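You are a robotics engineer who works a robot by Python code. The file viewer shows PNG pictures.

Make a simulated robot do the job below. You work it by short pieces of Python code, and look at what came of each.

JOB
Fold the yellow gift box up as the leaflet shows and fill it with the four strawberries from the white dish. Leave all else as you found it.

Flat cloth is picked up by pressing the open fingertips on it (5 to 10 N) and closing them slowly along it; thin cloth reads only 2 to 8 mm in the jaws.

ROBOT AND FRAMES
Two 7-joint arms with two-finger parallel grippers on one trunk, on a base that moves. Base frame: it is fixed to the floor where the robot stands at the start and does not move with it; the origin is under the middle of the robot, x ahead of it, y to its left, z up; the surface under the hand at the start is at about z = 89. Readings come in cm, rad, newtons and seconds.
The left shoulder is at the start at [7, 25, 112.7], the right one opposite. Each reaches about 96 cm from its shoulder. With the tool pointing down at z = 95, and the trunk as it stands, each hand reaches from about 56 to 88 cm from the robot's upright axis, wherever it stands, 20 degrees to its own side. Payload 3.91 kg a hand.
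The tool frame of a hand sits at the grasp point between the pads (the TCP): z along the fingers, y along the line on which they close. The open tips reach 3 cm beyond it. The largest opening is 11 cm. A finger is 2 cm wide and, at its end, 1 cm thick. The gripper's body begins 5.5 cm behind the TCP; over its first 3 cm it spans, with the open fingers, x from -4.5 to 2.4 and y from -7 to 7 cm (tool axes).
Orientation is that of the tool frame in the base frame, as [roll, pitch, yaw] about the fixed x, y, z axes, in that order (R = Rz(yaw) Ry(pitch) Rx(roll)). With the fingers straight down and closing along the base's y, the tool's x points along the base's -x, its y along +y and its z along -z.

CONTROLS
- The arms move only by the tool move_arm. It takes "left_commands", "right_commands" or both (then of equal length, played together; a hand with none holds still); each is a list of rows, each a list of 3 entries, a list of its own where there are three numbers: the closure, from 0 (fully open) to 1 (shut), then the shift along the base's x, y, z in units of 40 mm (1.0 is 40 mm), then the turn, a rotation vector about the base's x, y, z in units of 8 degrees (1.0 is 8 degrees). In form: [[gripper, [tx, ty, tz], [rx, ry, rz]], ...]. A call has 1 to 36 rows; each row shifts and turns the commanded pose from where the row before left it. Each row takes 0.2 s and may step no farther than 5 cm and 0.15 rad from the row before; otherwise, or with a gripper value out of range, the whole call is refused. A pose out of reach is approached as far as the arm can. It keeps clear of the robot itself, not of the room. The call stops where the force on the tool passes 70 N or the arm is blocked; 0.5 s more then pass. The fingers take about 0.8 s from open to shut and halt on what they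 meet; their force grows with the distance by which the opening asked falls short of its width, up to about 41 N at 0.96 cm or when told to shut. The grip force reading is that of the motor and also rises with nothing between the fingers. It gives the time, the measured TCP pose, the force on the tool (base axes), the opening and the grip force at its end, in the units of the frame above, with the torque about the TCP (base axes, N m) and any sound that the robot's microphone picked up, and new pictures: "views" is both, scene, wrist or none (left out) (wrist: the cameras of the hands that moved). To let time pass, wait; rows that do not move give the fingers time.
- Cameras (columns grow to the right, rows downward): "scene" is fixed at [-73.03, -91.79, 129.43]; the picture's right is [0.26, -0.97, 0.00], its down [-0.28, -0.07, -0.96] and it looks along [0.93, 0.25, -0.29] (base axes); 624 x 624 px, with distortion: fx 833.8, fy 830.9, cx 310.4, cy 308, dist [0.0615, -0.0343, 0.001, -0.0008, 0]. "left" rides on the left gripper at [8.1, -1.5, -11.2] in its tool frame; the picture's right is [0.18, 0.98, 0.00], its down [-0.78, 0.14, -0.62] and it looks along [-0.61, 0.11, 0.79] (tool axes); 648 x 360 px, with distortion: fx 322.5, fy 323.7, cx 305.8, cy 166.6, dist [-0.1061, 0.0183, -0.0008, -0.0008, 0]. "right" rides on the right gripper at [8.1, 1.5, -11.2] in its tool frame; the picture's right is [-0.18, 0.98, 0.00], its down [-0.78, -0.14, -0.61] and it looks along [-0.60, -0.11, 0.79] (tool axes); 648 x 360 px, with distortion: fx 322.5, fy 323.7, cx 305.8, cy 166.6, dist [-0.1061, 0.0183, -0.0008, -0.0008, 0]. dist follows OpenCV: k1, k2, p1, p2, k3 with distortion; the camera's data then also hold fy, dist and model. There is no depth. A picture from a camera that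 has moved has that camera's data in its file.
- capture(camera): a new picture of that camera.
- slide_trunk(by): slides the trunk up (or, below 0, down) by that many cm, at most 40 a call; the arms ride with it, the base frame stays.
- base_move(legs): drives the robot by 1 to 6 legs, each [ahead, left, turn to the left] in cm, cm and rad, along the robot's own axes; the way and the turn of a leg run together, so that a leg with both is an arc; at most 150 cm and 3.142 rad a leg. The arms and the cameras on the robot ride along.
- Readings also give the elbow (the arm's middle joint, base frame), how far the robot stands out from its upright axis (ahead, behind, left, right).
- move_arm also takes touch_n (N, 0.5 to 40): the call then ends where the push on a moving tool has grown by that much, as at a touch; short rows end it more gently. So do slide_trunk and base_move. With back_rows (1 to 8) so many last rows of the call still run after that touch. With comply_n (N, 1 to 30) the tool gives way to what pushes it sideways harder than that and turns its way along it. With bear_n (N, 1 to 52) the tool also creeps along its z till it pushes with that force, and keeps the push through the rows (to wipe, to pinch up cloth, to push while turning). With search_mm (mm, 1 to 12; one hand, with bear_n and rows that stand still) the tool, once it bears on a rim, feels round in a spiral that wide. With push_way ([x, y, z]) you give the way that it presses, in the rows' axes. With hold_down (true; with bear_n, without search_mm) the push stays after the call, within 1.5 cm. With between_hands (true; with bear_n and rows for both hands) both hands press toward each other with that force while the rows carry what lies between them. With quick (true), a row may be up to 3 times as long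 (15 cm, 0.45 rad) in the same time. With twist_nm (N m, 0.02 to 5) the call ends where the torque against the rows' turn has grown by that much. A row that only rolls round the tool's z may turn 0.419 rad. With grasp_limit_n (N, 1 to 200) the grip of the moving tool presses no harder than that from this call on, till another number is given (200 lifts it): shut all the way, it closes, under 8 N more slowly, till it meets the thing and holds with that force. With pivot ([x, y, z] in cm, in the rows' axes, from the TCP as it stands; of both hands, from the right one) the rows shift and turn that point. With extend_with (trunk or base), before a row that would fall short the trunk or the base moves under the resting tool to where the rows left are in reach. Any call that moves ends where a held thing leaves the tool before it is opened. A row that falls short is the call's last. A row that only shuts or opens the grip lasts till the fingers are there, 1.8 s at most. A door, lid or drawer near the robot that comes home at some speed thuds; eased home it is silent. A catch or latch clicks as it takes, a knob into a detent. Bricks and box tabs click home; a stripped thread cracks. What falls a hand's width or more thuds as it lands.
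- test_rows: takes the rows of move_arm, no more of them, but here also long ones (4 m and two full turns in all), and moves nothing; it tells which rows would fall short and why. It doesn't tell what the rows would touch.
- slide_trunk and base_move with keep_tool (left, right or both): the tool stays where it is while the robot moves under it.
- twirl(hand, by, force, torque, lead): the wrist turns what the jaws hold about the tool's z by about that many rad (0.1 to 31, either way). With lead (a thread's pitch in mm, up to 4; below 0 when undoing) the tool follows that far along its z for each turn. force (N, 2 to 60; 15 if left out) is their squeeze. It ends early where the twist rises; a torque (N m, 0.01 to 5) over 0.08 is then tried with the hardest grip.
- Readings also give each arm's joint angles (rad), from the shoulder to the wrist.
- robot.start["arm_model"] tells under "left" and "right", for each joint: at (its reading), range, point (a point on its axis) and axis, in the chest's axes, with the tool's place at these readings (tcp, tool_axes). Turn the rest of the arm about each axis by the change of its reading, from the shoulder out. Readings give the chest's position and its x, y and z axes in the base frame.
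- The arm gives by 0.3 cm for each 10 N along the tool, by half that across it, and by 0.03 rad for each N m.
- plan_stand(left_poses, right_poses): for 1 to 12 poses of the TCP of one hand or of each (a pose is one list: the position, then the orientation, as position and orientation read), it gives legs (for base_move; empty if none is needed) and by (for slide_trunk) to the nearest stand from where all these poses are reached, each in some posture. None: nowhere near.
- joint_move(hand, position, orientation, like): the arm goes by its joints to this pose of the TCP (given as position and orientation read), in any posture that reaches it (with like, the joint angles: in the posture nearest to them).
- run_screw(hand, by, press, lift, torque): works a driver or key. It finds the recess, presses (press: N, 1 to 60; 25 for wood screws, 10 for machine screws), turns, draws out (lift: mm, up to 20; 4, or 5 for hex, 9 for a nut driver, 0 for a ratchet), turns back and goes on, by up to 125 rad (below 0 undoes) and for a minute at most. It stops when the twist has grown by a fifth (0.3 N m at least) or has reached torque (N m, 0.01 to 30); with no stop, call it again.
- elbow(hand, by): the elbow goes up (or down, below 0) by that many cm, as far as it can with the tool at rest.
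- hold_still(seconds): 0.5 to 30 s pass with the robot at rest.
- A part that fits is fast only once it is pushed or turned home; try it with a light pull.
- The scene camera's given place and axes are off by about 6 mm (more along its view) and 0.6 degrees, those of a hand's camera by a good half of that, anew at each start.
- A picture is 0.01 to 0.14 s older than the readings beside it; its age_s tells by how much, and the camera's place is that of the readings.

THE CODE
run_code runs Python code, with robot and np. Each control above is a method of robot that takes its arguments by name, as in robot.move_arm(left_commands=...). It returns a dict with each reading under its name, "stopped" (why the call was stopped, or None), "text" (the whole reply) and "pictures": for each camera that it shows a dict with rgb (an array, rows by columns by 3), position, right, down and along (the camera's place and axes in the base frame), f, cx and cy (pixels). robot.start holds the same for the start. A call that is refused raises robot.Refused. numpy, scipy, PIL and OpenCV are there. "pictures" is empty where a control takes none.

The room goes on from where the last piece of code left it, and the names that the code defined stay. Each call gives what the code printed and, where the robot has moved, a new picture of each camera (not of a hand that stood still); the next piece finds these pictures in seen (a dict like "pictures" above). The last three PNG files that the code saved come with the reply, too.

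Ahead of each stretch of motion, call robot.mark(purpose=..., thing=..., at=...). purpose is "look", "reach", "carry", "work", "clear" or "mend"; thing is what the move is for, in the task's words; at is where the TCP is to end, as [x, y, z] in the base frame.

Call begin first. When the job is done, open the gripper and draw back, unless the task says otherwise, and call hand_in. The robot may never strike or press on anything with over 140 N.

Request:
begin()

```text
The code runs in /workdir/runs/start0.
time: 0.0
left_position: [49.8, -6.05, 103.94]
left_orientation: [3.14, -0.002, -3.141]
left_contact_force: [0.5, 0.2, 0.6]
left_wrist_torque: [-0.02, -0.01, 0.01]
left_finger_gap: 10.97
left_grasp_force: 0.2
left_joint angles: [1.623, 0.18, -1.36, 1.716, -1.489, 1.78, -1.592]
left_elbow: [46.76, 30.27, 115.05]
right_position: [42.57, -52.73, 110.08]
right_orientation: [3.14, -0.001, -3.14]
right_contact_force: [-1.0, 0.0, 0.4]
right_wrist_torque: [-0.01, 0.02, -0.02]
right_finger_gap: 10.99
right_grasp_force: 0.0
right_joint angles: [0.098, 1.749, 0.216, 1.918, 1.85, -1.798, 0.391]
right_elbow: [8.13, -64.22, 120.39]
trunk travel left (down, up): [-56.2, 37.8]
robot x, y, heading: [-0.02, -0.16, 0.001]
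stands out: [54.6, 29.0, 36.2, 72.0]
chest position: [0.38, -0.3, 112.77]
chest axes: [[1.0, 0.0, -0.0032], [0.0, 1.0, 0.002], [0.0032, -0.002, 1.0]]
at 0 s; pictures: scene, right, left
```

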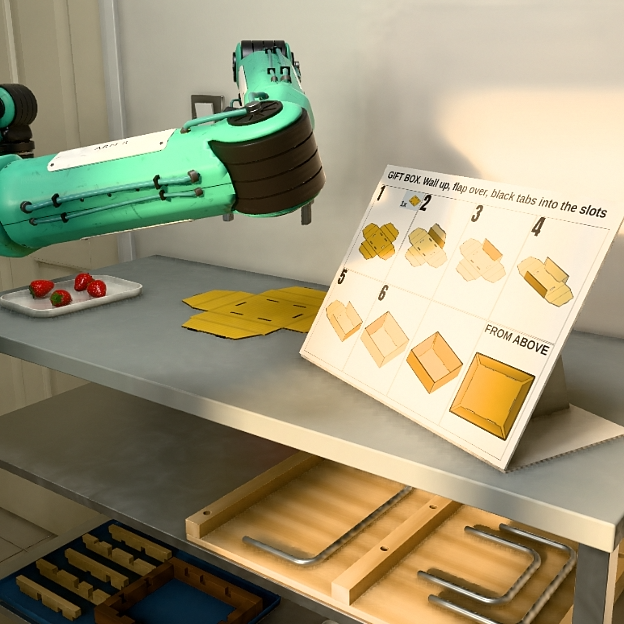

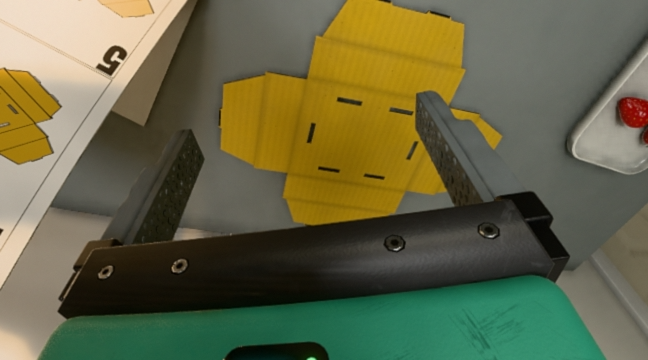

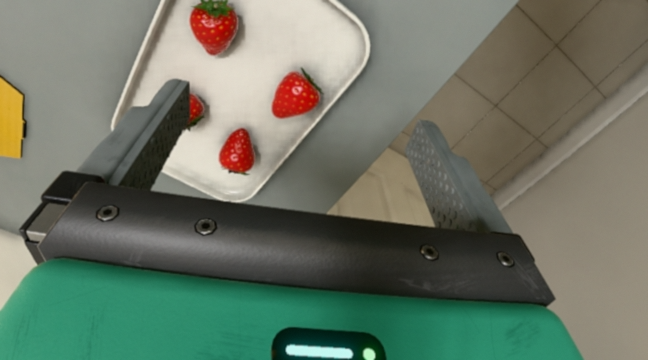

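```python
from PIL import Image
import cv2, os
S=robot.start
print(S.keys())
for k,p in S['pictures'].items():
    print(k,{a:(b if a!='rgb' else b.shape) for a,b in p.items()})
def crop(p,box,sc,name):
    im=Image.fromarray(p['rgb'] if isinstance(p,dict) else p).crop(box)
    im=im.resize((int(im.width*sc),int(im.height*sc)),Image.LANCZOS); im.save(name)
P0=S['pictures']
crop(P0['scene'],(290,150,624,490),4,'a.png')
crop(P0['right'],(190,0,530,240),4,'b.png')
crop(P0['scene'],(0,230,360,380),4,'c.png')
print(S['arm_model'])
```

```text
dict_keys(['stopped', 'text', 'time', 'left_position', 'left_orientation', 'left_contact_force', 'left_wrist_torque', 'left_finger_gap', 'left_grasp_force', 'left_joint angles', 'left_elbow', 'right_position', 'right_orientation', 'right_contact_force', 'right_wrist_torque', 'right_finger_gap', 'right_grasp_force', 'right_joint angles', 'right_elbow', 'trunk travel left (down, up)', 'robot x, y, heading', 'stands out', 'chest position', 'chest axes', 'pictures', 'arm_model'])
scene {'position': array([-73.03, -91.79, 129.43]), 'right': array([ 0.2604, -0.9655,  0.    ]), 'down': array([-0.2763, -0.0745, -0.9582]), 'along': array([ 0.9251,  0.2496, -0.2862]), 'f': 833.8, 'cx': 310.4, 'cy': 308.0, 'fy': 830.9, 'dist': array([ 0.0615, -0.0343,  0.001 , -0.0008,  0.    ]), 'model': 'radial', 'age_s': 0.036, 'rgb': (624, 624, 3)}
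right {'position': array([ 34.36, -51.11, 121.2 ]), 'right': array([1.786e-01, 9.839e-01, 7.000e-04]), 'down': array([ 0.7756, -0.1413,  0.6152]), 'along': array([ 0.6055, -0.1093, -0.7883]), 'f': 322.5, 'cx': 305.8, 'cy': 166.6, 'fy': 323.7, 'dist': array([-0.1061,  0.0183, -0.0008, -0.0008,  0.    ]), 'model': 'radial', 'age_s': 0.043, 'rgb': (360, 648, 3)}
left {'position': array([ 41.63,  -7.59, 115.19]), 'right': array([-0.1777,  0.9841,  0.001 ]), 'down': array([0.7763, 0.1395, 0.6148]), 'along': array([ 0.6049,  0.11  , -0.7887]), 'f': 322.5, 'cx': 305.8, 'cy': 166.6, 'fy': 323.7, 'dist': array([-0.1061,  0.0183, -0.0008, -0.0008,  0.    ]), 'model': 'radial', 'age_s': 0.033, 'rgb': (360, 648, 3)}
{'left': {'at': [1.62351, 0.17942, -1.36014, 1.71583, -1.48842, 1.77954, -1.59122], 'range': [[-1.15192, 2.96706], [-0.40143, 2.56563], [-2.56563, 2.56563], [0.03491, 2.51327], [-2.86234, 2.86234], [-2.00713, 2.00713], [-3.00197, 3.00197]], 'point': [[6.64, 17.66, 0.02], [6.64, 25.22, 0.0], [18.43, 27.37, 0.66], [46.26, 30.44, 2.63], [48.47, 18.94, 5.29], [48.95, -5.65, 10.58], [48.98, -5.67, 5.08]], 'axis': [[0.0, -1.0, 0.002], [-0.0559, 0.002, 0.9984], [-0.9824, -0.1785, -0.0546], [0.0919, -0.2077, -0.9739], [-0.0188, 0.9775, -0.2103], [0.9998, 0.0204, 0.0054], [-0.0055, 0.0029, 1.0]], 'slides': [False, False, False, False, False, False, False], 'tcp': [49.05, -5.71, -8.42], 'tool_axes': [[-1.0, 0.0, -0.0055], [0.0, 1.0, -0.0029], [0.0055, -0.0029, -1.0]]}, 'right': {'at': [0.09791, 1.74847, 0.21642, 1.91864, 1.84935, -1.79856, 0.39008], 'range': [[-1.15192, 2.96706], [-0.40143, 2.56563], [-2.56563, 2.56563], [0.03491, 2.51327], [-2.86234, 2.86234], [-2.00713, 2.00713], [-3.00197, 3.00197]], 'point': [[6.64, -17.22, 0.09], [6.64, -24.78, 0.1], [6.42, -36.58, 2.24], [7.82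, -64.05, 7.83], [19.09, -61.48, 11.1], [41.72, -52.13, 16.87], [41.75, -52.15, 11.37]], 'axis': [[0.0, -1.0, 0.002], [-0.9949, -0.0002, -0.1009], [-0.0178, -0.9839, 0.1777], [-0.3106, 0.1744, 0.9344], [0.8995, 0.3716, 0.2297], [0.3807, -0.9247, 0.005], [0.0056, -0.0031, -1.0]], 'slides': [False, False, False, False, False, False, False], 'tcp': [41.83, -52.19, -2.13], 'tool_axes': [[-1.0, -0.0005, -0.0056], [-0.0005, 1.0, -0.0031], [0.0056, -0.0031, -1.0]]}}
at 0 s; pictures: a.png, b.png, c.png
```

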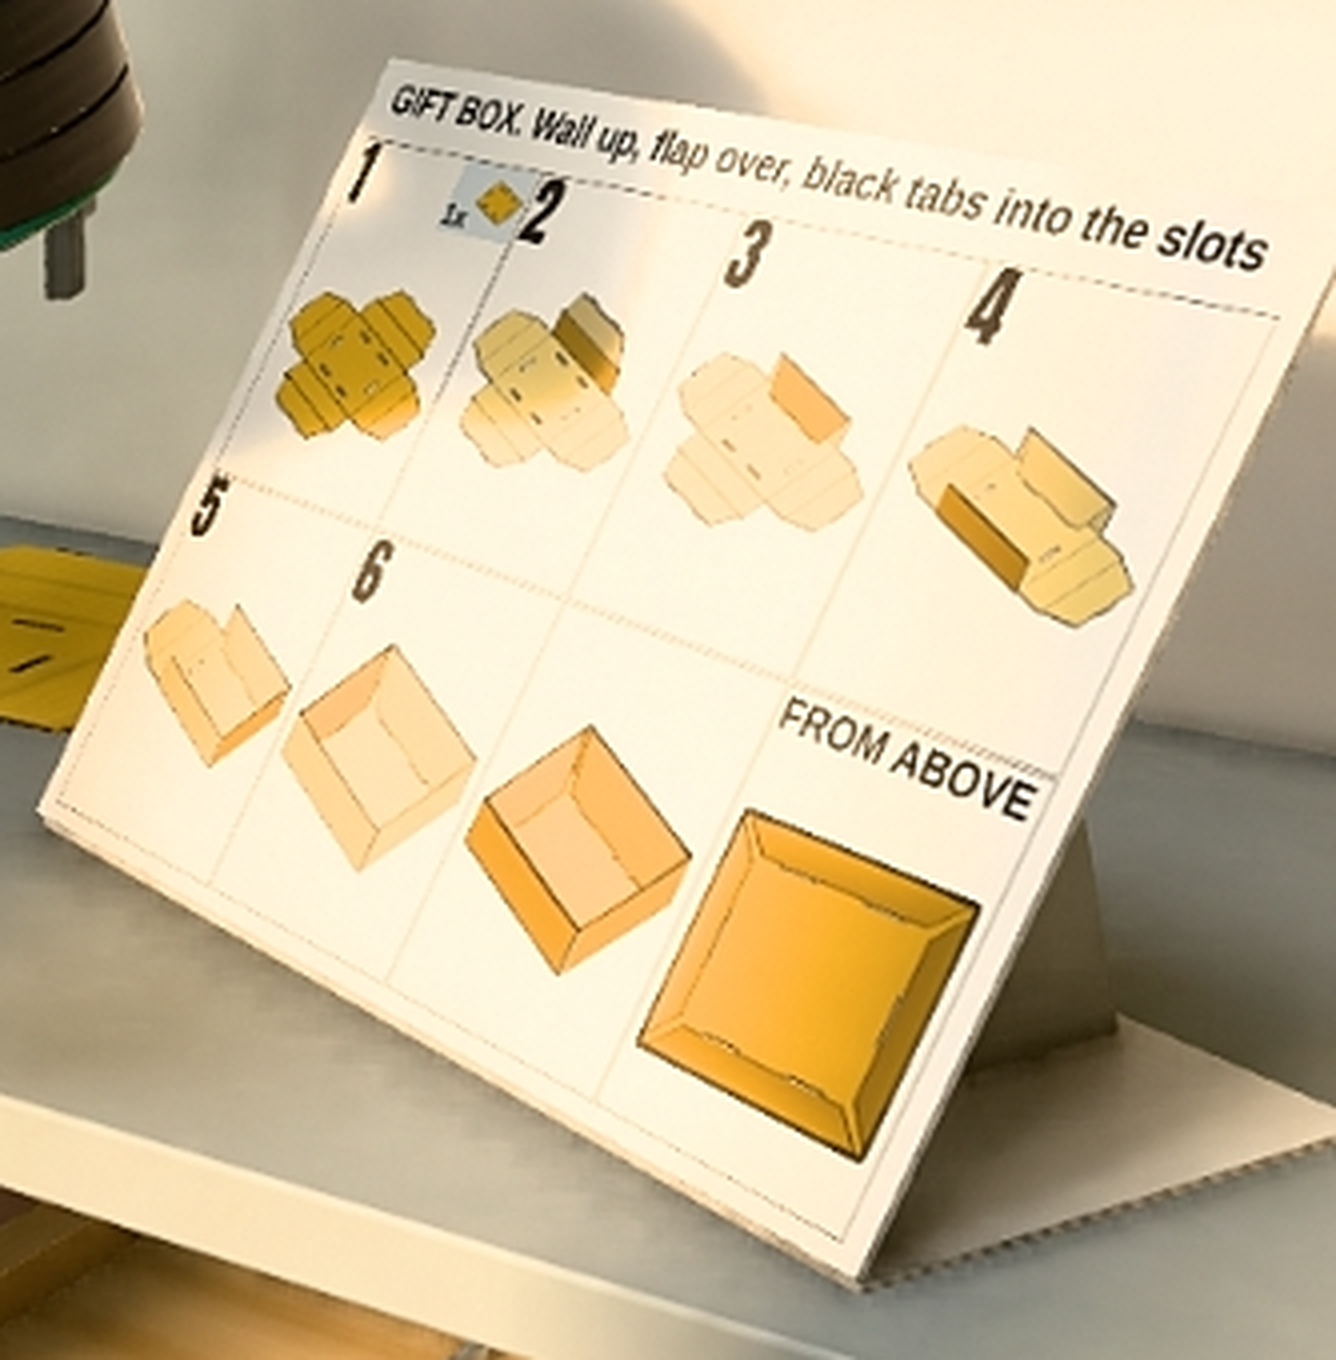

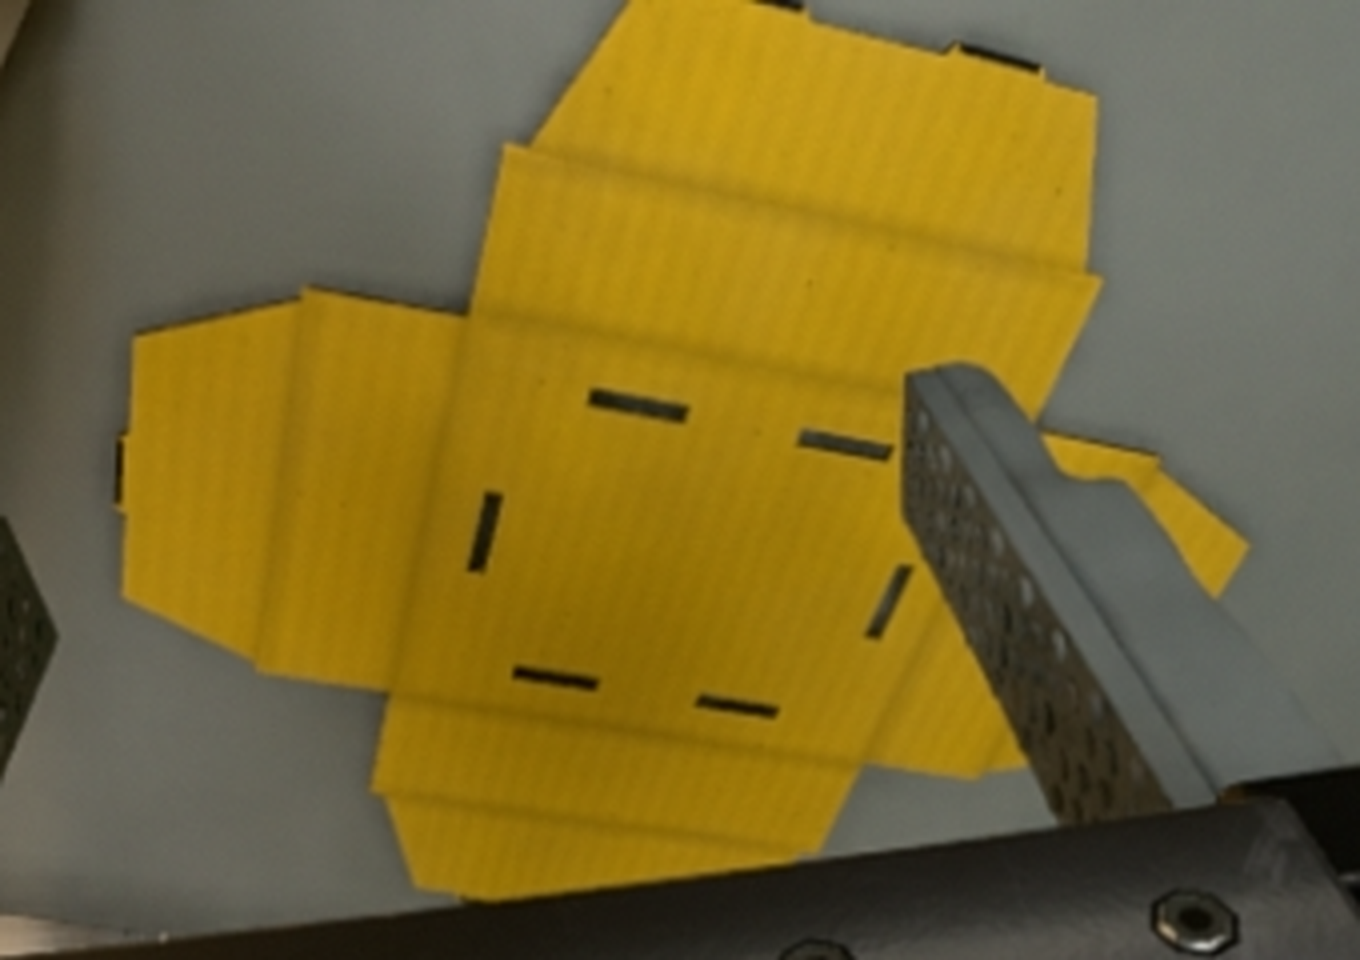

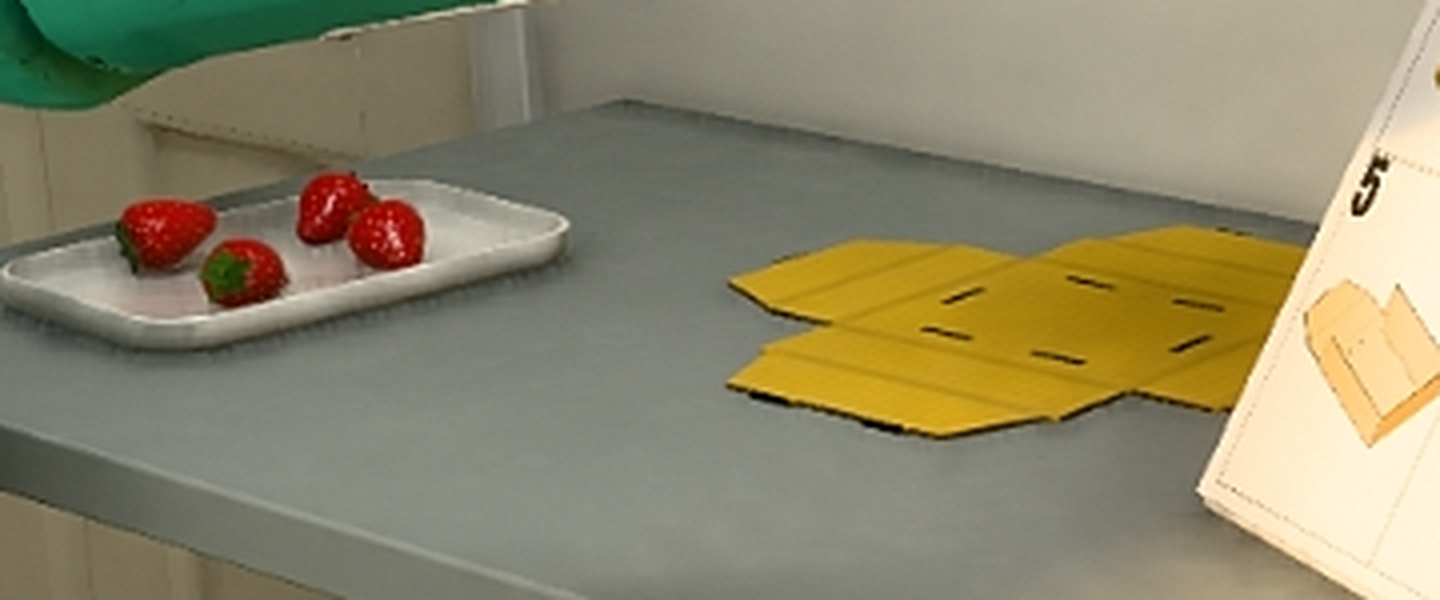

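```python
from scipy.spatial.transform import Rotation as Rot
np.set_printoptions(precision=2,suppress=True,linewidth=160)
def Kof(p): return np.array([[p['f'],0,p['cx']],[0,p['fy'],p['cy']],[0,0,1.]])
def Rof(p): return np.array([p['right'],p['down'],p['along']])
def proj(p,X):
    X=np.atleast_2d(np.array(X,float)); c=(X-p['position'])@Rof(p).T
    x=c[:,0]/c[:,2]; y=c[:,1]/c[:,2]; k1,k2,p1,p2,k3=p['dist']; r2=x*x+y*y
    f=1+k1*r2+k2*r2**2+k3*r2**3
    xd=x*f+2*p1*x*y+p2*(r2+2*x*x); yd=y*f+p1*(r2+2*y*y)+2*p2*x*y
    return np.stack([p['f']*xd+p['cx'],p['fy']*yd+p['cy']],1)
def ray(p,uv):
    n=cv2.undistortPointsIter(np.array(uv,float).reshape(-1,1,2),Kof(p),np.array(p['dist']),None,None,(3,50,1e-9)).reshape(-1,2)
    d=np.c_[n,np.ones(len(n))]@Rof(p); return d/np.linalg.norm(d,axis=1)[:,None]
def onz(p,uv,z):
    d=ray(p,uv); t=(z-p['position'][2])/d[:,2]; return p['position']+d*t[:,None]
def tri(obs):
    A=np.zeros((3,3));b=np.zeros(3)
    for p,uv in obs:
        d=ray(p,uv)[0];M=np.eye(3)-np.outer(d,d);A+=M;b+=M@p['position']
    X=np.linalg.solve(A,b)
    return X,[np.round(proj(p,X)[0]-uv,1) for p,uv in obs]
def topview(p,z,x0,x1,y0,y1,s,name=None,grid=5):
    # up = +x, left = +y
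    xs=np.arange(x1,x0,-1/s); ys=np.arange(y1,y0,-1/s)
    Y,X=np.meshgrid(ys,xs)
    uv=proj(p,np.stack([X.ravel(),Y.ravel(),np.full(X.size,z)],1)).astype(np.float32)
    im=cv2.remap(p['rgb'],uv[:,0].reshape(X.shape),uv[:,1].reshape(X.shape),cv2.INTER_CUBIC)
    if grid:
        for x in range(int(np.ceil(x0/grid))*grid,int(x1)+1,grid):
            for y in range(int(np.ceil(y0/grid))*grid,int(y1)+1,grid):
                cv2.drawMarker(im,(int((y1-y)*s),int((x1-x)*s)),(0,255,255),cv2.MARKER_CROSS,7,1)
            cv2.putText(im,str(x),(2,int((x1-x)*s)),0,0.45,(255,255,255),1)
        for y in range(int(np.ceil(y0/grid))*grid,int(y1)+1,grid):
            cv2.putText(im,str(y),(int((y1-y)*s)-12,12),0,0.45,(255,255,255),1)
    if name: Image.fromarray(im).save(name)
    return im
def rb(u,v): return (190+u/4-.5,v/4-.5)
def sc(u,v): return (u/4-.5,230+v/4-.5)
pairs={'slot near R':(rb(638,405),sc(1058,357)),'slot near L':(rb(845,445),sc(946,333)),'slot R':(rb(485,532),sc(1191,344)),'slot L':(rb(889,601),sc(964,296)),
'slot far R':(rb(555,678),sc(1197,304)),'slot far L':(rb(737,706),sc(1090,283)),'near flap L':(rb(1097,97),sc(727,384)),'near wall R':(rb(505,143),sc(1057,418)),'corner nR':(rb(470,317),sc(1130,391)),'left flap near':(rb(1250,545),sc(728,280)),'near wall L':(rb(1103,277),sc(762,350))}
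for k,(a,b) in pairs.items(): print(k,tri([(P0['right'],a),(P0['scene'],b)]))
topview(P0['right'],89.2,30,85,-80,-15,18,'a.png')
topview(P0['scene'],89.2,15,95,-110,10,10,'b.png')
topview(P0['left'],89.2,30,85,-50,10,18,'c.png')
```

```text
slot near R (array([ 51.53, -49.72,  88.3 ]), [array([-4.1,  2.5]), array([-3.3,  0.5])])
slot near L (array([ 53.78, -43.97,  88.3 ]), [array([-4.5,  2.1]), array([-3.4,  0.1])])
slot R (array([ 54.97, -54.56,  88.17]), [array([-2.8,  2.1]), array([-2.5,  0.8])])
slot L (array([ 59.73, -42.59,  88.13]), [array([-4.5,  2. ]), array([-3.5,  0.1])])
slot far R (array([ 60.9 , -53.2 ,  88.13]), [array([-2.2,  1.7]), array([-2. ,  0.7])])
slot far L (array([ 63.3 , -47.43,  88.01]), [array([-3. ,  1.8]), array([-2.6,  0.6])])
near flap L (array([ 44.84, -37.76,  88.49]), [array([-7.4,  2.6]), array([-4.5, -1.1])])
near wall R (array([ 43.73, -52.23,  88.37]), [array([-4.5,  2.9]), array([-3.5,  0.5])])
corner nR (array([ 48.18, -53.88,  88.18]), [array([-3.8,  2.6]), array([-3.1,  0.7])])
left flap near (array([ 59.17, -31.53,  88.46]), [array([-6.6,  1.2]), array([-4.2, -1.3])])
near wall L (array([ 49.68, -37.18,  88.41]), [array([-7.2,  2.3]), array([-4.5, -1. ])])
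at 0 s; pictures: a.png, b.png, c.png
```

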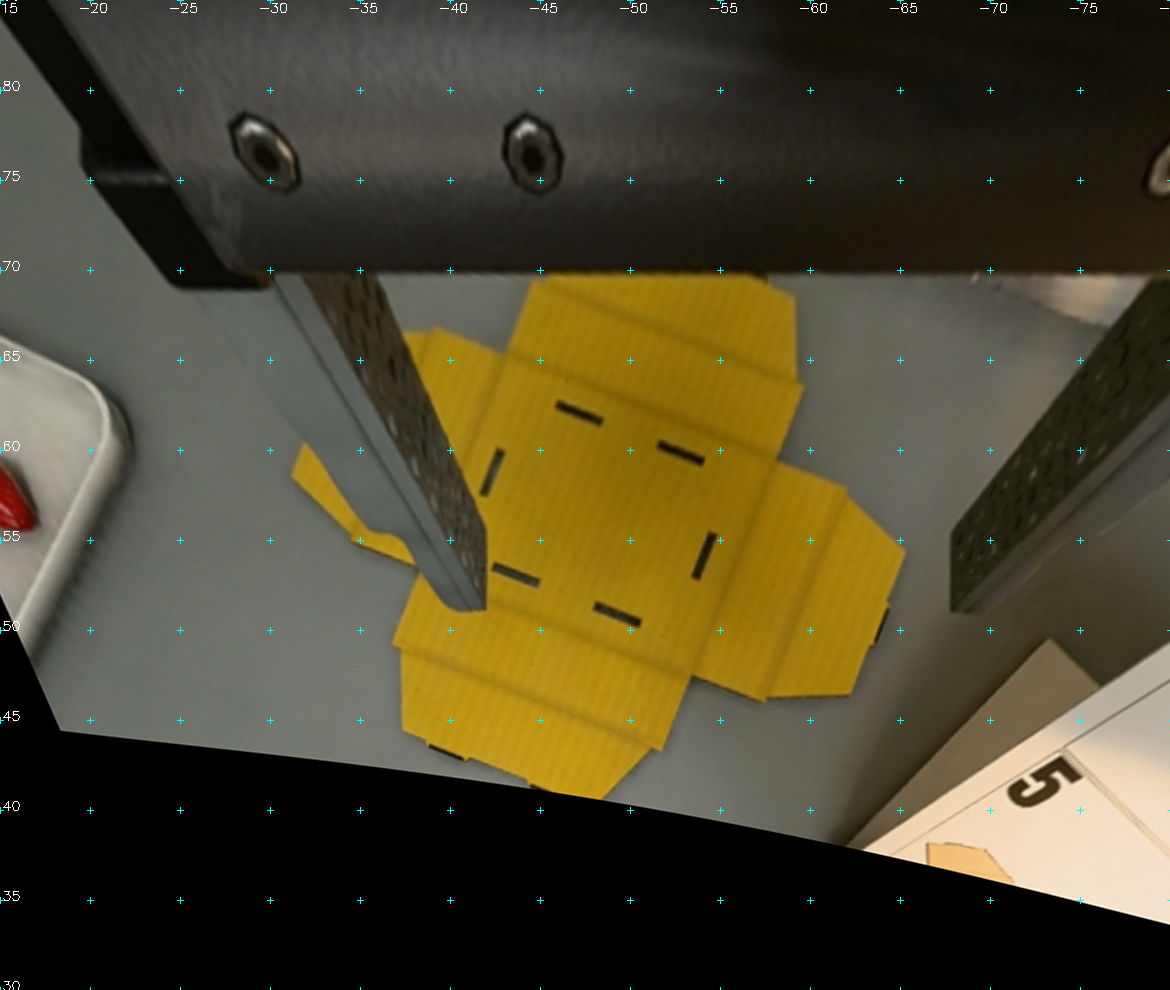

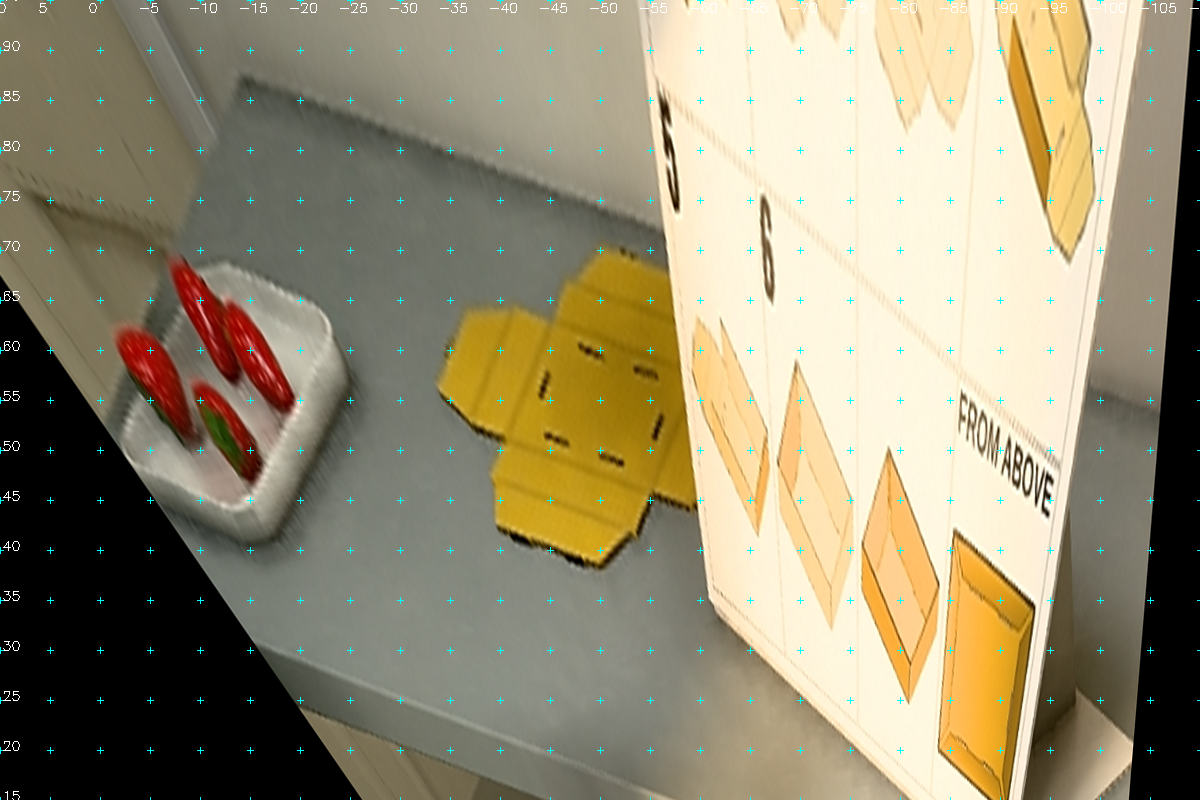

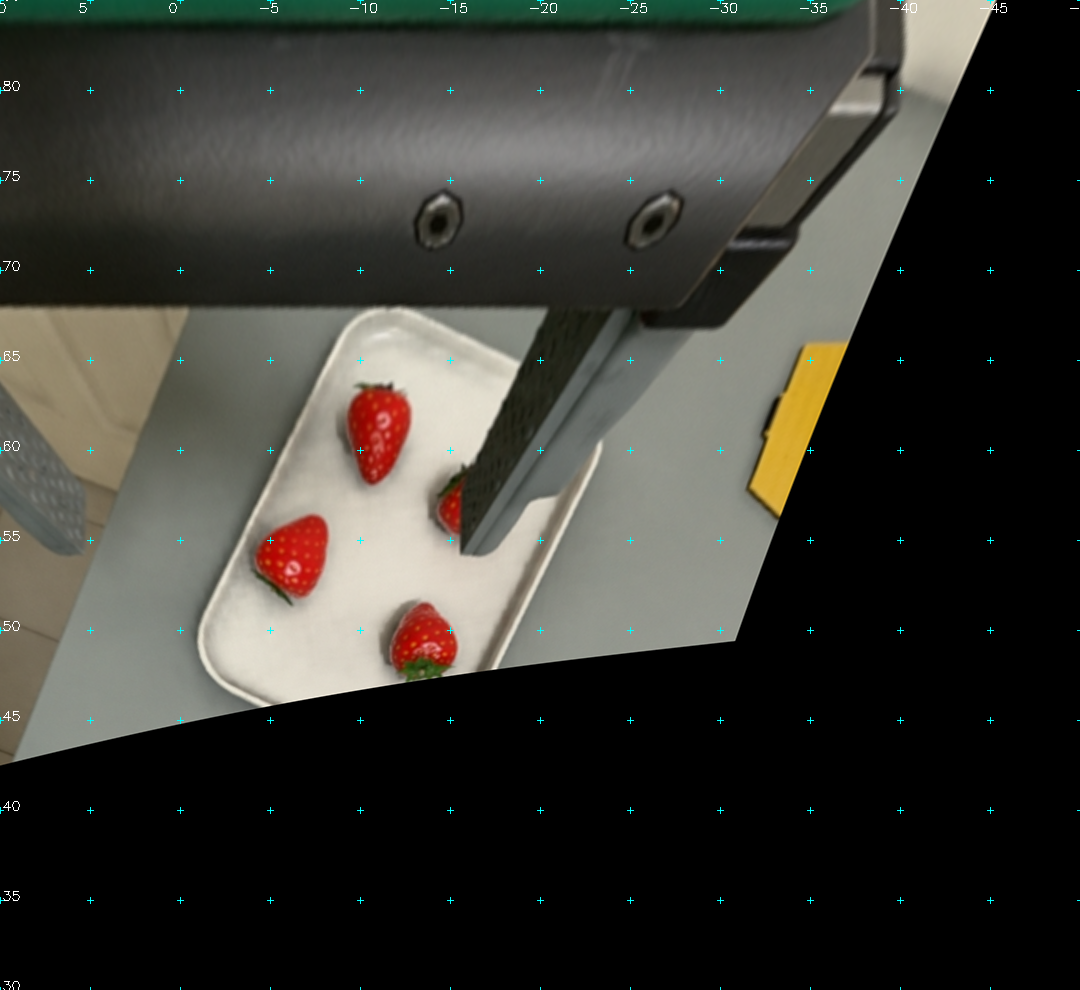

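```python
def avg(cam,n=6):
    ps=[robot.capture(camera=cam) for i in range(n)]
    ps=[p['pictures'][cam] if 'pictures' in p else p for p in ps]
    q=dict(ps[-1]); q['rgb']=np.mean([p['rgb'].astype(float) for p in ps],0).round().astype(np.uint8); return q
A0={c:avg(c,4) for c in ['scene','left','right']}
crop(A0['scene'],(170,275,335,350),9,'a.png')
im=Image.new('RGB',(1440,900))
def cr(p,box,s): 
    i=Image.fromarray(p['rgb']).crop(box); return i.resize((int(i.width*s),int(i.height*s)),Image.BICUBIC)
im.paste(cr(A0['left'],(390,110,520,240),4),(0,0))
im.paste(cr(A0['left'],(70,70,200,200),4),(520,0))
im.paste(cr(A0['left'],(0,65,50,170),8),(1040,0))
im.paste(cr(A0['right'],(95,120,225,215),4),(0,520))
im.paste(cr(A0['right'],(400,80,530,175),4),(520,520))
im.save('b.png')
# rectify leaflet
src=np.float32([[387.5,164.5],[634,200],[504.5,471],[299.5,353]])
H=cv2.getPerspectiveTransform(src,np.float32([[0,0],[1400,0],[1400,990],[0,990]]))
w=cv2.warpPerspective(A0['scene']['rgb'],H,(1400,990),flags=cv2.INTER_CUBIC)
Image.fromarray((255*(w/255.)**2.2).astype(np.uint8)).save('c.png')
```

```text
at 0 s; pictures: a.png, b.png, c.png
```

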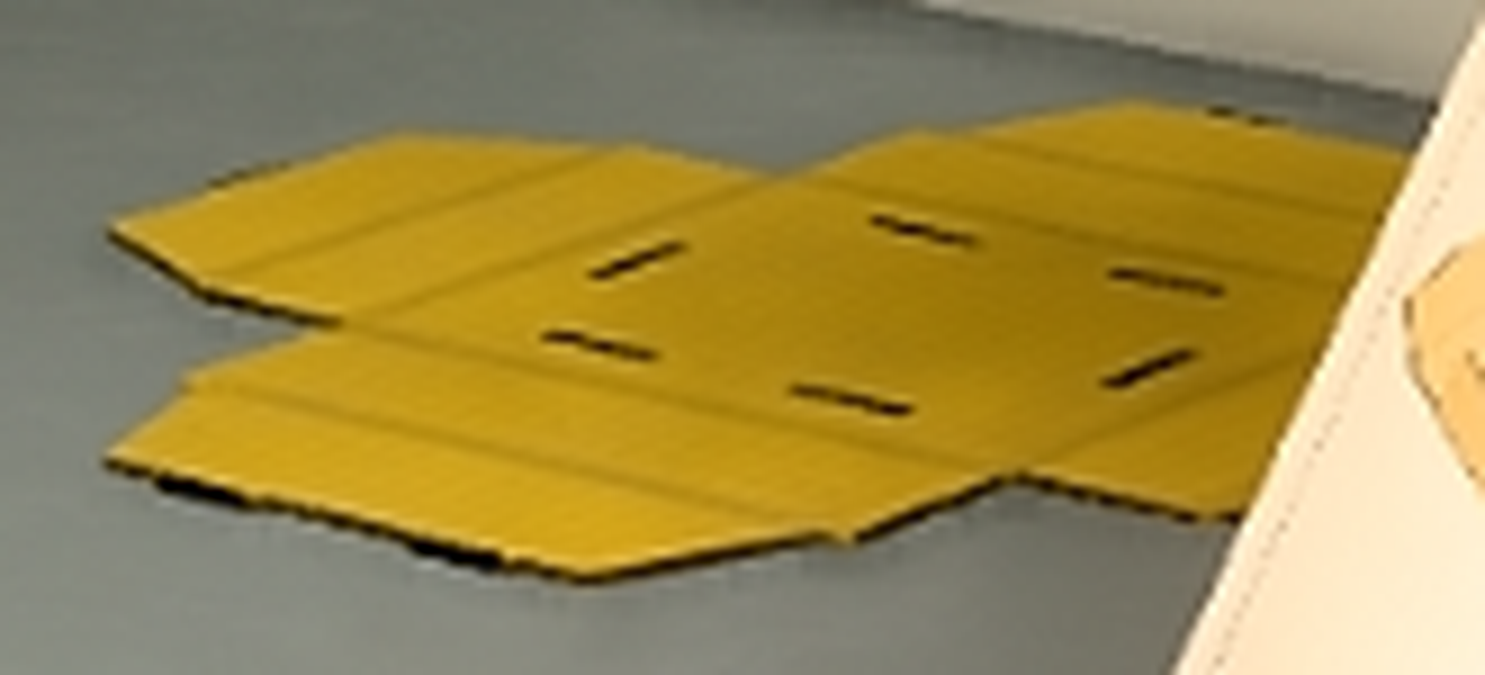

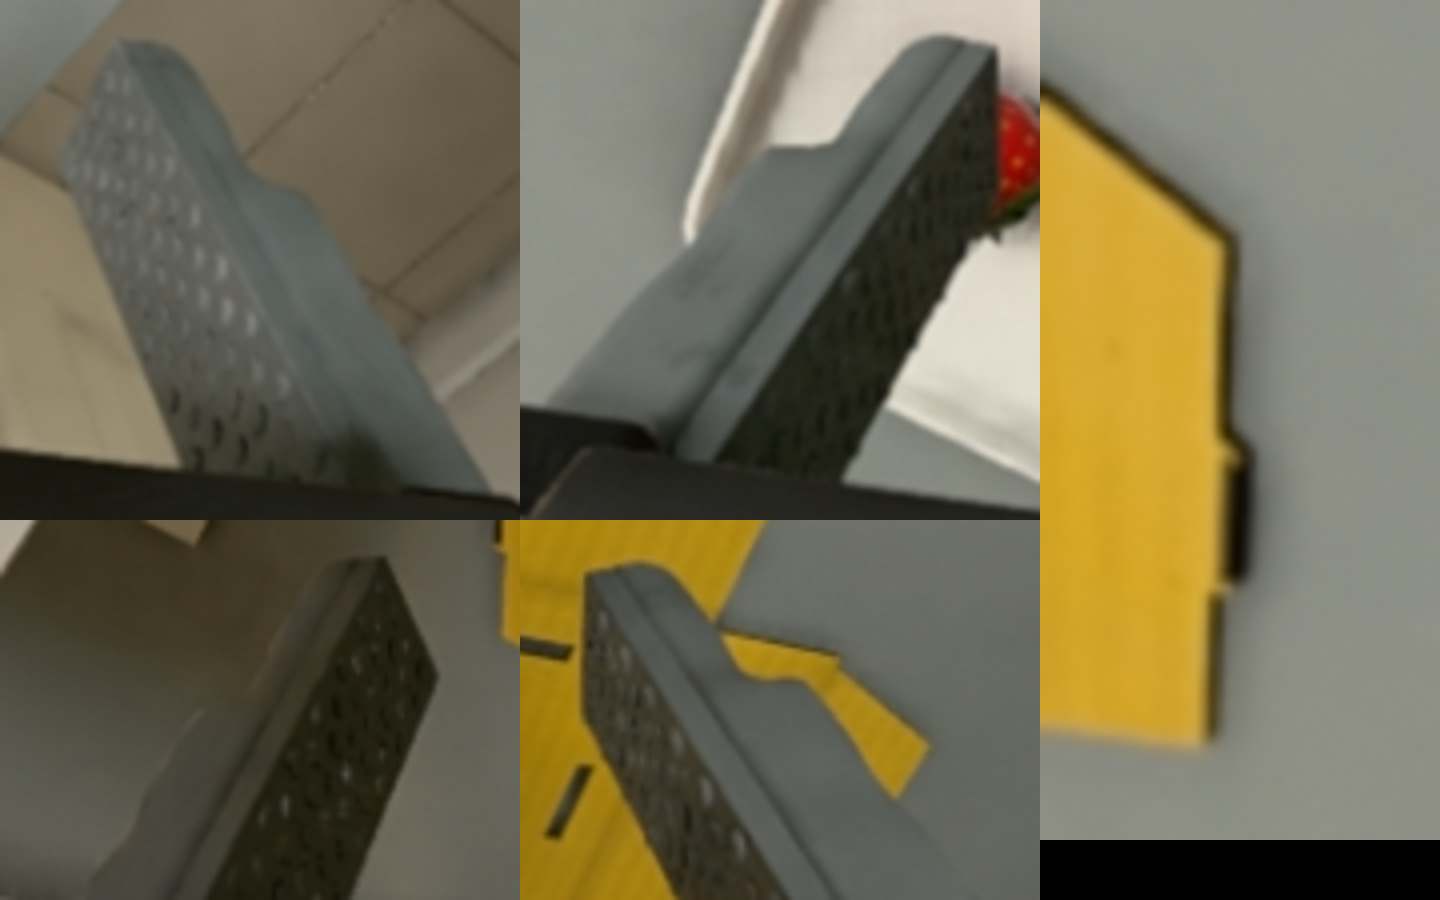

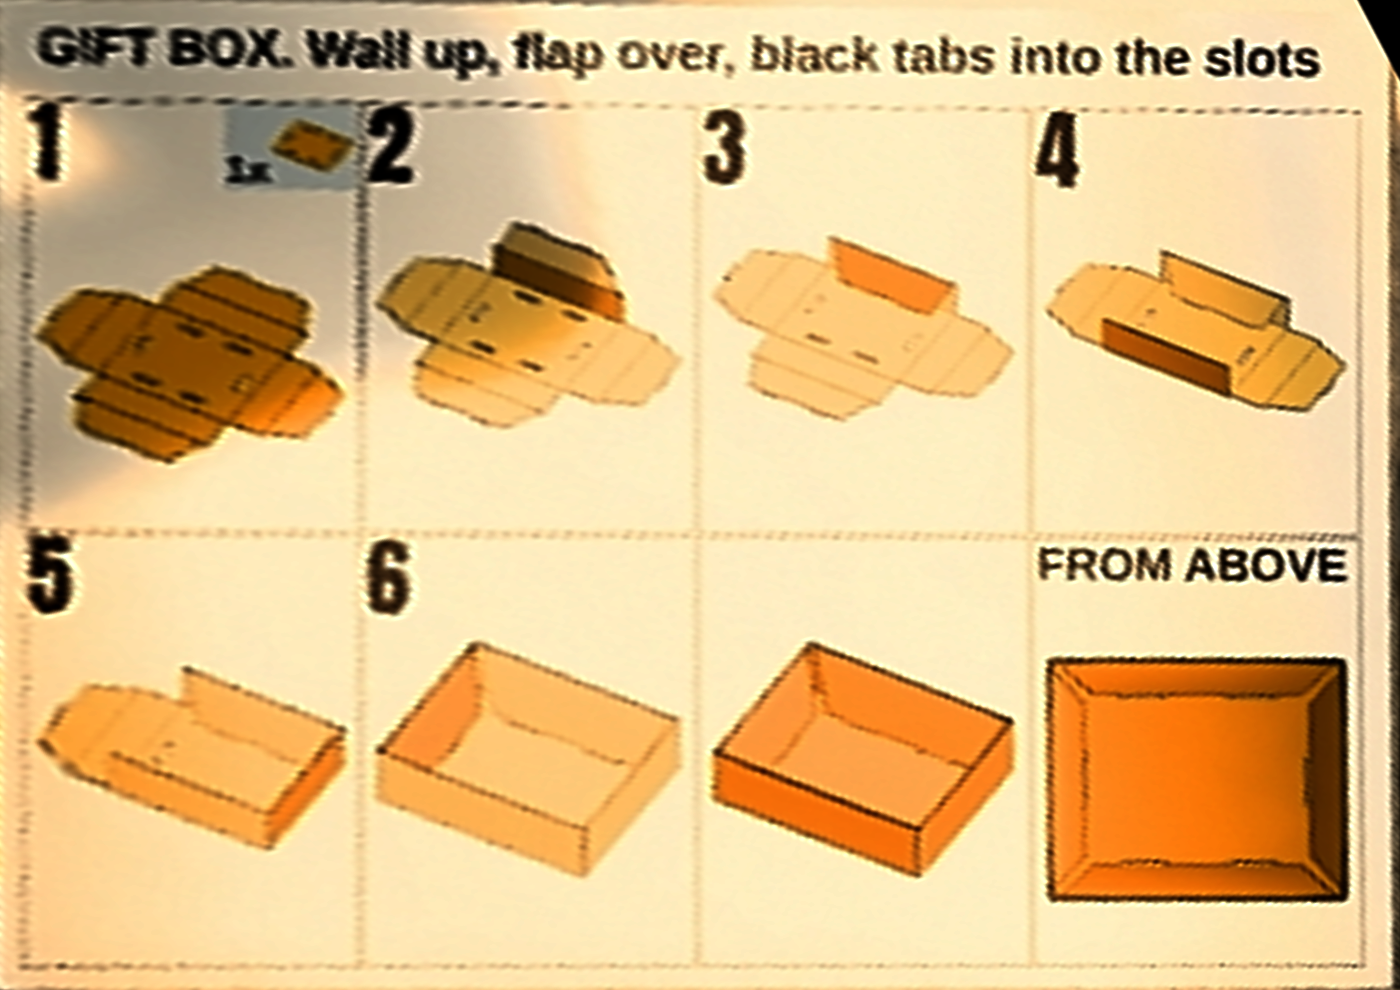

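```python
from scipy.optimize import least_squares
def s9(u,v): return (170+u/9-.5,275+v/9-.5)
def l8(u,v): return ((u-1040)/8-.5,65+v/8-.5)
SD={'N':(-1,0),'F':(1,0),'L':(0,1),'R':(0,-1)}
def bpt(g,side,kind,sg):
    n=np.array(SD[side],float); t=np.abs(n[::-1])
    D=g['A'] if side in 'NF' else g['B']; W=g['B'] if side in 'NF' else g['A']
    a=np.radians(g['a'+side]); b=a+np.radians(g['r'+side])
    if kind=='c': s,z,w=0,0,W
    if kind=='w': s,z,w=g['H']*np.cos(a),g['H']*np.sin(a),W
    if kind=='f': s,z,w=g['H']*np.cos(a)+g['L']*np.cos(b),g['H']*np.sin(a)+g['L']*np.sin(b),W-g['ins']
    if kind=='s': s,z,w=-g['d'],0,(g['sp'] if side in 'NF' else 0)
    q=n*(D+s)+t*w*sg; c,sn=np.cos(np.radians(g['yaw'])),np.sin(np.radians(g['yaw']))
    return np.array([g['x']+c*q[0]-sn*q[1],g['y']+sn*q[0]+c*q[1],g['z']+z])
obs=[('scene',k,s9(*p)) for k,p in {('L','f',-1):(108,226),('L','f',1):(398,133),('L','w',-1):(200,287),('L','w',1):(632,145),('N','c',1):(340,319),('F','c',1):(772,177),('N','c',-1):(1015,472),('F','w',1):(915,130),('F','f',1):(1130,98),('N','w',1):(180,385),('N','f',1):(105,456),('N','f',-1):(590,574),('N','w',-1):(850,541),('L','s',0):(637,261),('N','s',1):(600,346),('N','s',-1):(852,400),('R','s',0):(1149,369),('F','s',1):(923,230),('F','s',-1):(1166,282)}.items()]
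obs+=[('right',k,rb(*p)) for k,p in {('R','f',-1):(133,337),('R','f',1):(123,597),('R','w',-1):(304,288),('R','w',1):(256,671),('N','c',-1):(470,317),('F','c',-1):(390,692),('F','c',1):(863,764),('F','w',-1):(372,792),('F','w',1):(818,853),('F','f',-1):(417,886),('L','w',1):(975,778),('L','w',-1):(1160,458),('L','f',-1):(1250,546),('N','w',1):(1103,277),('N','w',-1):(505,143),('N','f',1):(1097,97),('N','s',-1):(638,405),('N','s',1):(845,445),('R','s',0):(485,532),('L','s',0):(889,601),('F','s',-1):(555,678),('F','s',1):(737,706)}.items()]
obs+=[('left',('L','f',-1),l8(1225,240)),('left',('L','f',1),l8(1205,745))]
g0=dict(x=56.5,y=-48.3,z=89.2,yaw=-22,A=6.5,B=8,H=4.5,L=4.6,ins=2.2,d=1.6,sp=3,aN=0,aF=0,aL=0,aR=0,rN=5,rF=5,rL=5,rR=5)
keys=list(g0)
def pert(p,d):
    q=dict(p); R=Rof(p); q['position']=p['position']+d[:3]@R
    R2=Rot.from_rotvec(np.radians(d[3:])).as_matrix()@R
    q['right'],q['down'],q['along']=R2; return q
def Rm(o): return Rot.from_euler('xyz',o).as_matrix()
fing={'left':[((1,5.5,3),(390+117/4-.5,110+40/4-.5)),((-1,5.5,3),(390+60/4-.5,110+165/4-.5)),((1,-5.5,3),(70+478/4-.5,70+48/4-.5))],
 'right':[((1,-5.5,3),(95+385/4-.5,120+37/4-.5)),((-1,-5.5,3),(95+439/4-.5,120+155/4-.5)),((1,5.5,3),(400+65/4-.5,80+53/4-.5)),((-1,5.5,3),(400+62/4-.5,80+195/4-.5))]}
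def res(x):
    g=dict(zip(keys,x)); d=x[len(keys):].reshape(3,6)
    C={c:pert(P0[c],d[i]) for i,c in enumerate(['scene','right','left'])}
    r=[(proj(C[c],bpt(g,*k))[0]-uv)/0.5 for c,k,uv in obs]
    for h in fing:
        for X,uv in fing[h]: r.append((proj(C[h],np.array(S[h+'_position'])+Rm(S[h+'_orientation'])@np.array(X))[0]-uv)/2.5)
    r+= [d[0]/[.5,.5,.8,.5,.5,.5],d[1]/.3,d[2]/.3,[(g['z']-89.2)/.5]]
    return np.concatenate(r)
o=least_squares(res,np.r_[list(g0.values()),np.zeros(18)])
sd=np.sqrt(np.diag(np.linalg.inv(o.jac.T@o.jac)))
for k,v,s in zip(keys,o.x,sd): print(k,round(v,2),round(s,2))
print(o.x[len(keys):].reshape(3,6)); print(o.fun)
G=dict(zip(keys,o.x)); DC=dict(zip(['scene','right','left'],o.x[len(keys):].reshape(3,6)))
C0={c:pert(A0[c],DC[c]) for c in DC}
def tob(X,g=None):
    g=g or G; X=np.atleast_2d(X)-[g['x'],g['y'],g['z']-.2]; return X@Rot.from_euler('z',g['yaw'],degrees=True).as_matrix()
zt=G['z']-.2
print('table far',tob(onz(C0['scene'],[(156,255),(325,285),(575,332)],zt)))
print('table near',tob(onz(C0['scene'],[(0,337),(300,429),(612,524)],zt)))
print('leaflet bottom',tob(onz(C0['scene'],[(300,355),(505,473),(570,404)],zt)))
print('right cam far edge',tob(onz(C0['right'],[(60,208),(150,222),(215,232)],zt)))
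print('robot',tob([0,0,89]))
```

```text
x 56.25 0.13
y -48.18 0.1
z 89.12 0.17
yaw -21.12 0.17
A 6.39 0.03
B 7.96 0.04
H 4.32 0.03
L 4.25 0.04
ins 2.2 0.03
d 1.65 0.03
sp 3.01 0.03
aN -2.32 0.86
aF 0.47 0.9
aL -1.47 0.78
aR 0.71 1.26
rN 3.69 1.58
rF 0.5 1.88
rL 2.75 1.52
rR 0.38 2.42
[[-0.14 -0.09 -0.46 -0.18  0.44 -0.1 ]
 [ 0.   -0.18  0.29  0.   -0.1   0.26]
 [ 0.08  0.15  0.54  0.05 -0.02  0.08]]
[-0.28 -0.48 -0.02  0.27 -3.74  0.42 -1.87  0.58  1.69  0.38  2.72 -0.43 -1.94 -0.37  0.91 -0.35 -0.34  0.08  1.41 -0.31  0.3  -0.08  0.32  0.3   0.18  0.08
 -0.04 -0.43  0.52 -0.34 -0.35 -0.01  0.64  0.12 -0.07  0.48 -0.09  0.05  0.19  0.17 -0.67 -0.29  0.24 -1.35 -0.11  1.02  0.21 -1.08  0.95  0.39 -0.55 -0.06
 -0.16 -0.33 -0.94  0.26 -1.18  0.03  1.16  0.53  1.81 -2.1   0.05 -0.51 -2.2   1.07  0.03  1.94  0.13  0.31 -0.11  0.27  0.29  0.23 -0.86 -0.01  0.66  0.54
  0.5  -0.82  0.6  -0.59 -0.2   0.89  0.08 -0.79 -0.41 -0.31 -0.37  0.14  1.17 -0.11  0.28 -0.3   0.53  0.49 -0.43 -0.08 -0.46  0.24 -0.28 -0.18 -0.57 -0.37
  0.88 -0.19  0.02 -0.61  0.97  0.   -0.33  0.87  0.25  0.5   1.82  0.18 -0.05  0.27 -0.16]
table far [[ 18.66  47.23   0.  ]
 [ 19.45   2.01   0.  ]
 [ 18.93 -46.29   0.  ]]
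table near [[-35.26  24.31   0.  ]
 [-35.07 -33.54   0.  ]
 [-34.43 -68.78   0.  ]]
leaflet bottom [[-14.87 -18.15   0.  ]
 [-31.08 -56.96   0.  ]
 [ -9.49 -55.86   0.  ]]
right cam far edge [[ 20.01 -40.51   0.  ]
 [ 19.96 -26.71   0.  ]
 [ 20.09 -16.92   0.  ]]
robot [[-69.83  24.67   0.08]]
at 0 s; pictures: none, as the robot has not moved
```

```python
print('skirting',tob(onz(C0['left'],[(492,197),(560,138),(646,45)],0)))
for z in (3,15,30): print('blue tray',z,tob(onz(C0['scene'],[(0,590),(45,623),(110,520),(278,598)],z)))
print('leaflet left edge', tri([(C0['scene'],(343,277)),(C0['right'],(112,60))]), tob(tri([(C0['scene'],(343,277)),(C0['right'],(112,60))])[0]))
ZT=88.92
def RB(): return Rot.from_euler('z',G['yaw'],degrees=True).as_matrix()
def W(p): return np.array([G['x'],G['y'],ZT])+RB()@np.array(p,float)
def Bx(X): return (np.array(X,float)-[G['x'],G['y'],ZT])@RB()
def ori(x,z):
    x=np.array(x,float);z=np.array(z,float);z/=np.linalg.norm(z);x-=z*(x@z);x/=np.linalg.norm(x)
    return RB()@np.stack([x,np.cross(z,x),z],1)
def eul(R): return Rot.from_matrix(R).as_euler('xyz')
def sd_(a): return np.sin(np.radians(a))
def cd_(a): return np.cos(np.radians(a))
R_long=ori([0,-1,0],[0,0,-1]); R_short=ori([-1,0,0],[0,0,-1]); R_holdL=ori([0,-1,0],[0,-sd_(50),-cd_(50)])
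def pz(p,R): return list(map(float,np.r_[W(p),eul(R)]))
r=robot.plan_stand(left_poses=[pz([0,8.8,2.9],R_holdL),pz([-2.6,11.5,3],R_short),pz([0,2.5,8],R_short),pz([-19,30,4],R_short)],right_poses=[pz([10,0,3],R_long),pz([-10,0,3],R_long),pz([-2.6,-11.5,3],R_short)])
print(r)
```

```text
skirting [[ 15.95 170.8  -88.92]
 [-25.18 169.38 -88.92]
 [-70.89 161.43 -88.92]]
blue tray 3 [[ -5.69  83.28 -85.92]
 [ -7.11  63.46 -85.92]
 [ 31.99  86.86 -85.92]
 [ 32.02  25.09 -85.92]]
blue tray 15 [[-15.13  67.11 -73.92]
 [-16.41  49.16 -73.92]
 [ 18.98  70.35 -73.92]
 [ 19.01  14.43 -73.92]]
blue tray 30 [[-26.93  46.89 -58.92]
 [-28.04  31.3  -58.92]
 [  2.72  49.71 -58.92]
 [  2.75   1.11 -58.92]]
leaflet left edge (array([ 39.12, -65.26, 100.13]), [array([-0.2,  0.1]), array([-0.3,  0.3])]) [[ -9.82 -22.11  11.22]]
{'stopped': None, 'text': 'legs: [[-7.5, -30.0, 0.0]]\nby: -10.0', 'legs': [[-7.5, -30.0, 0.0]], 'by': -10.0, 'pictures': {}}
at 0 s; pictures: scene
```

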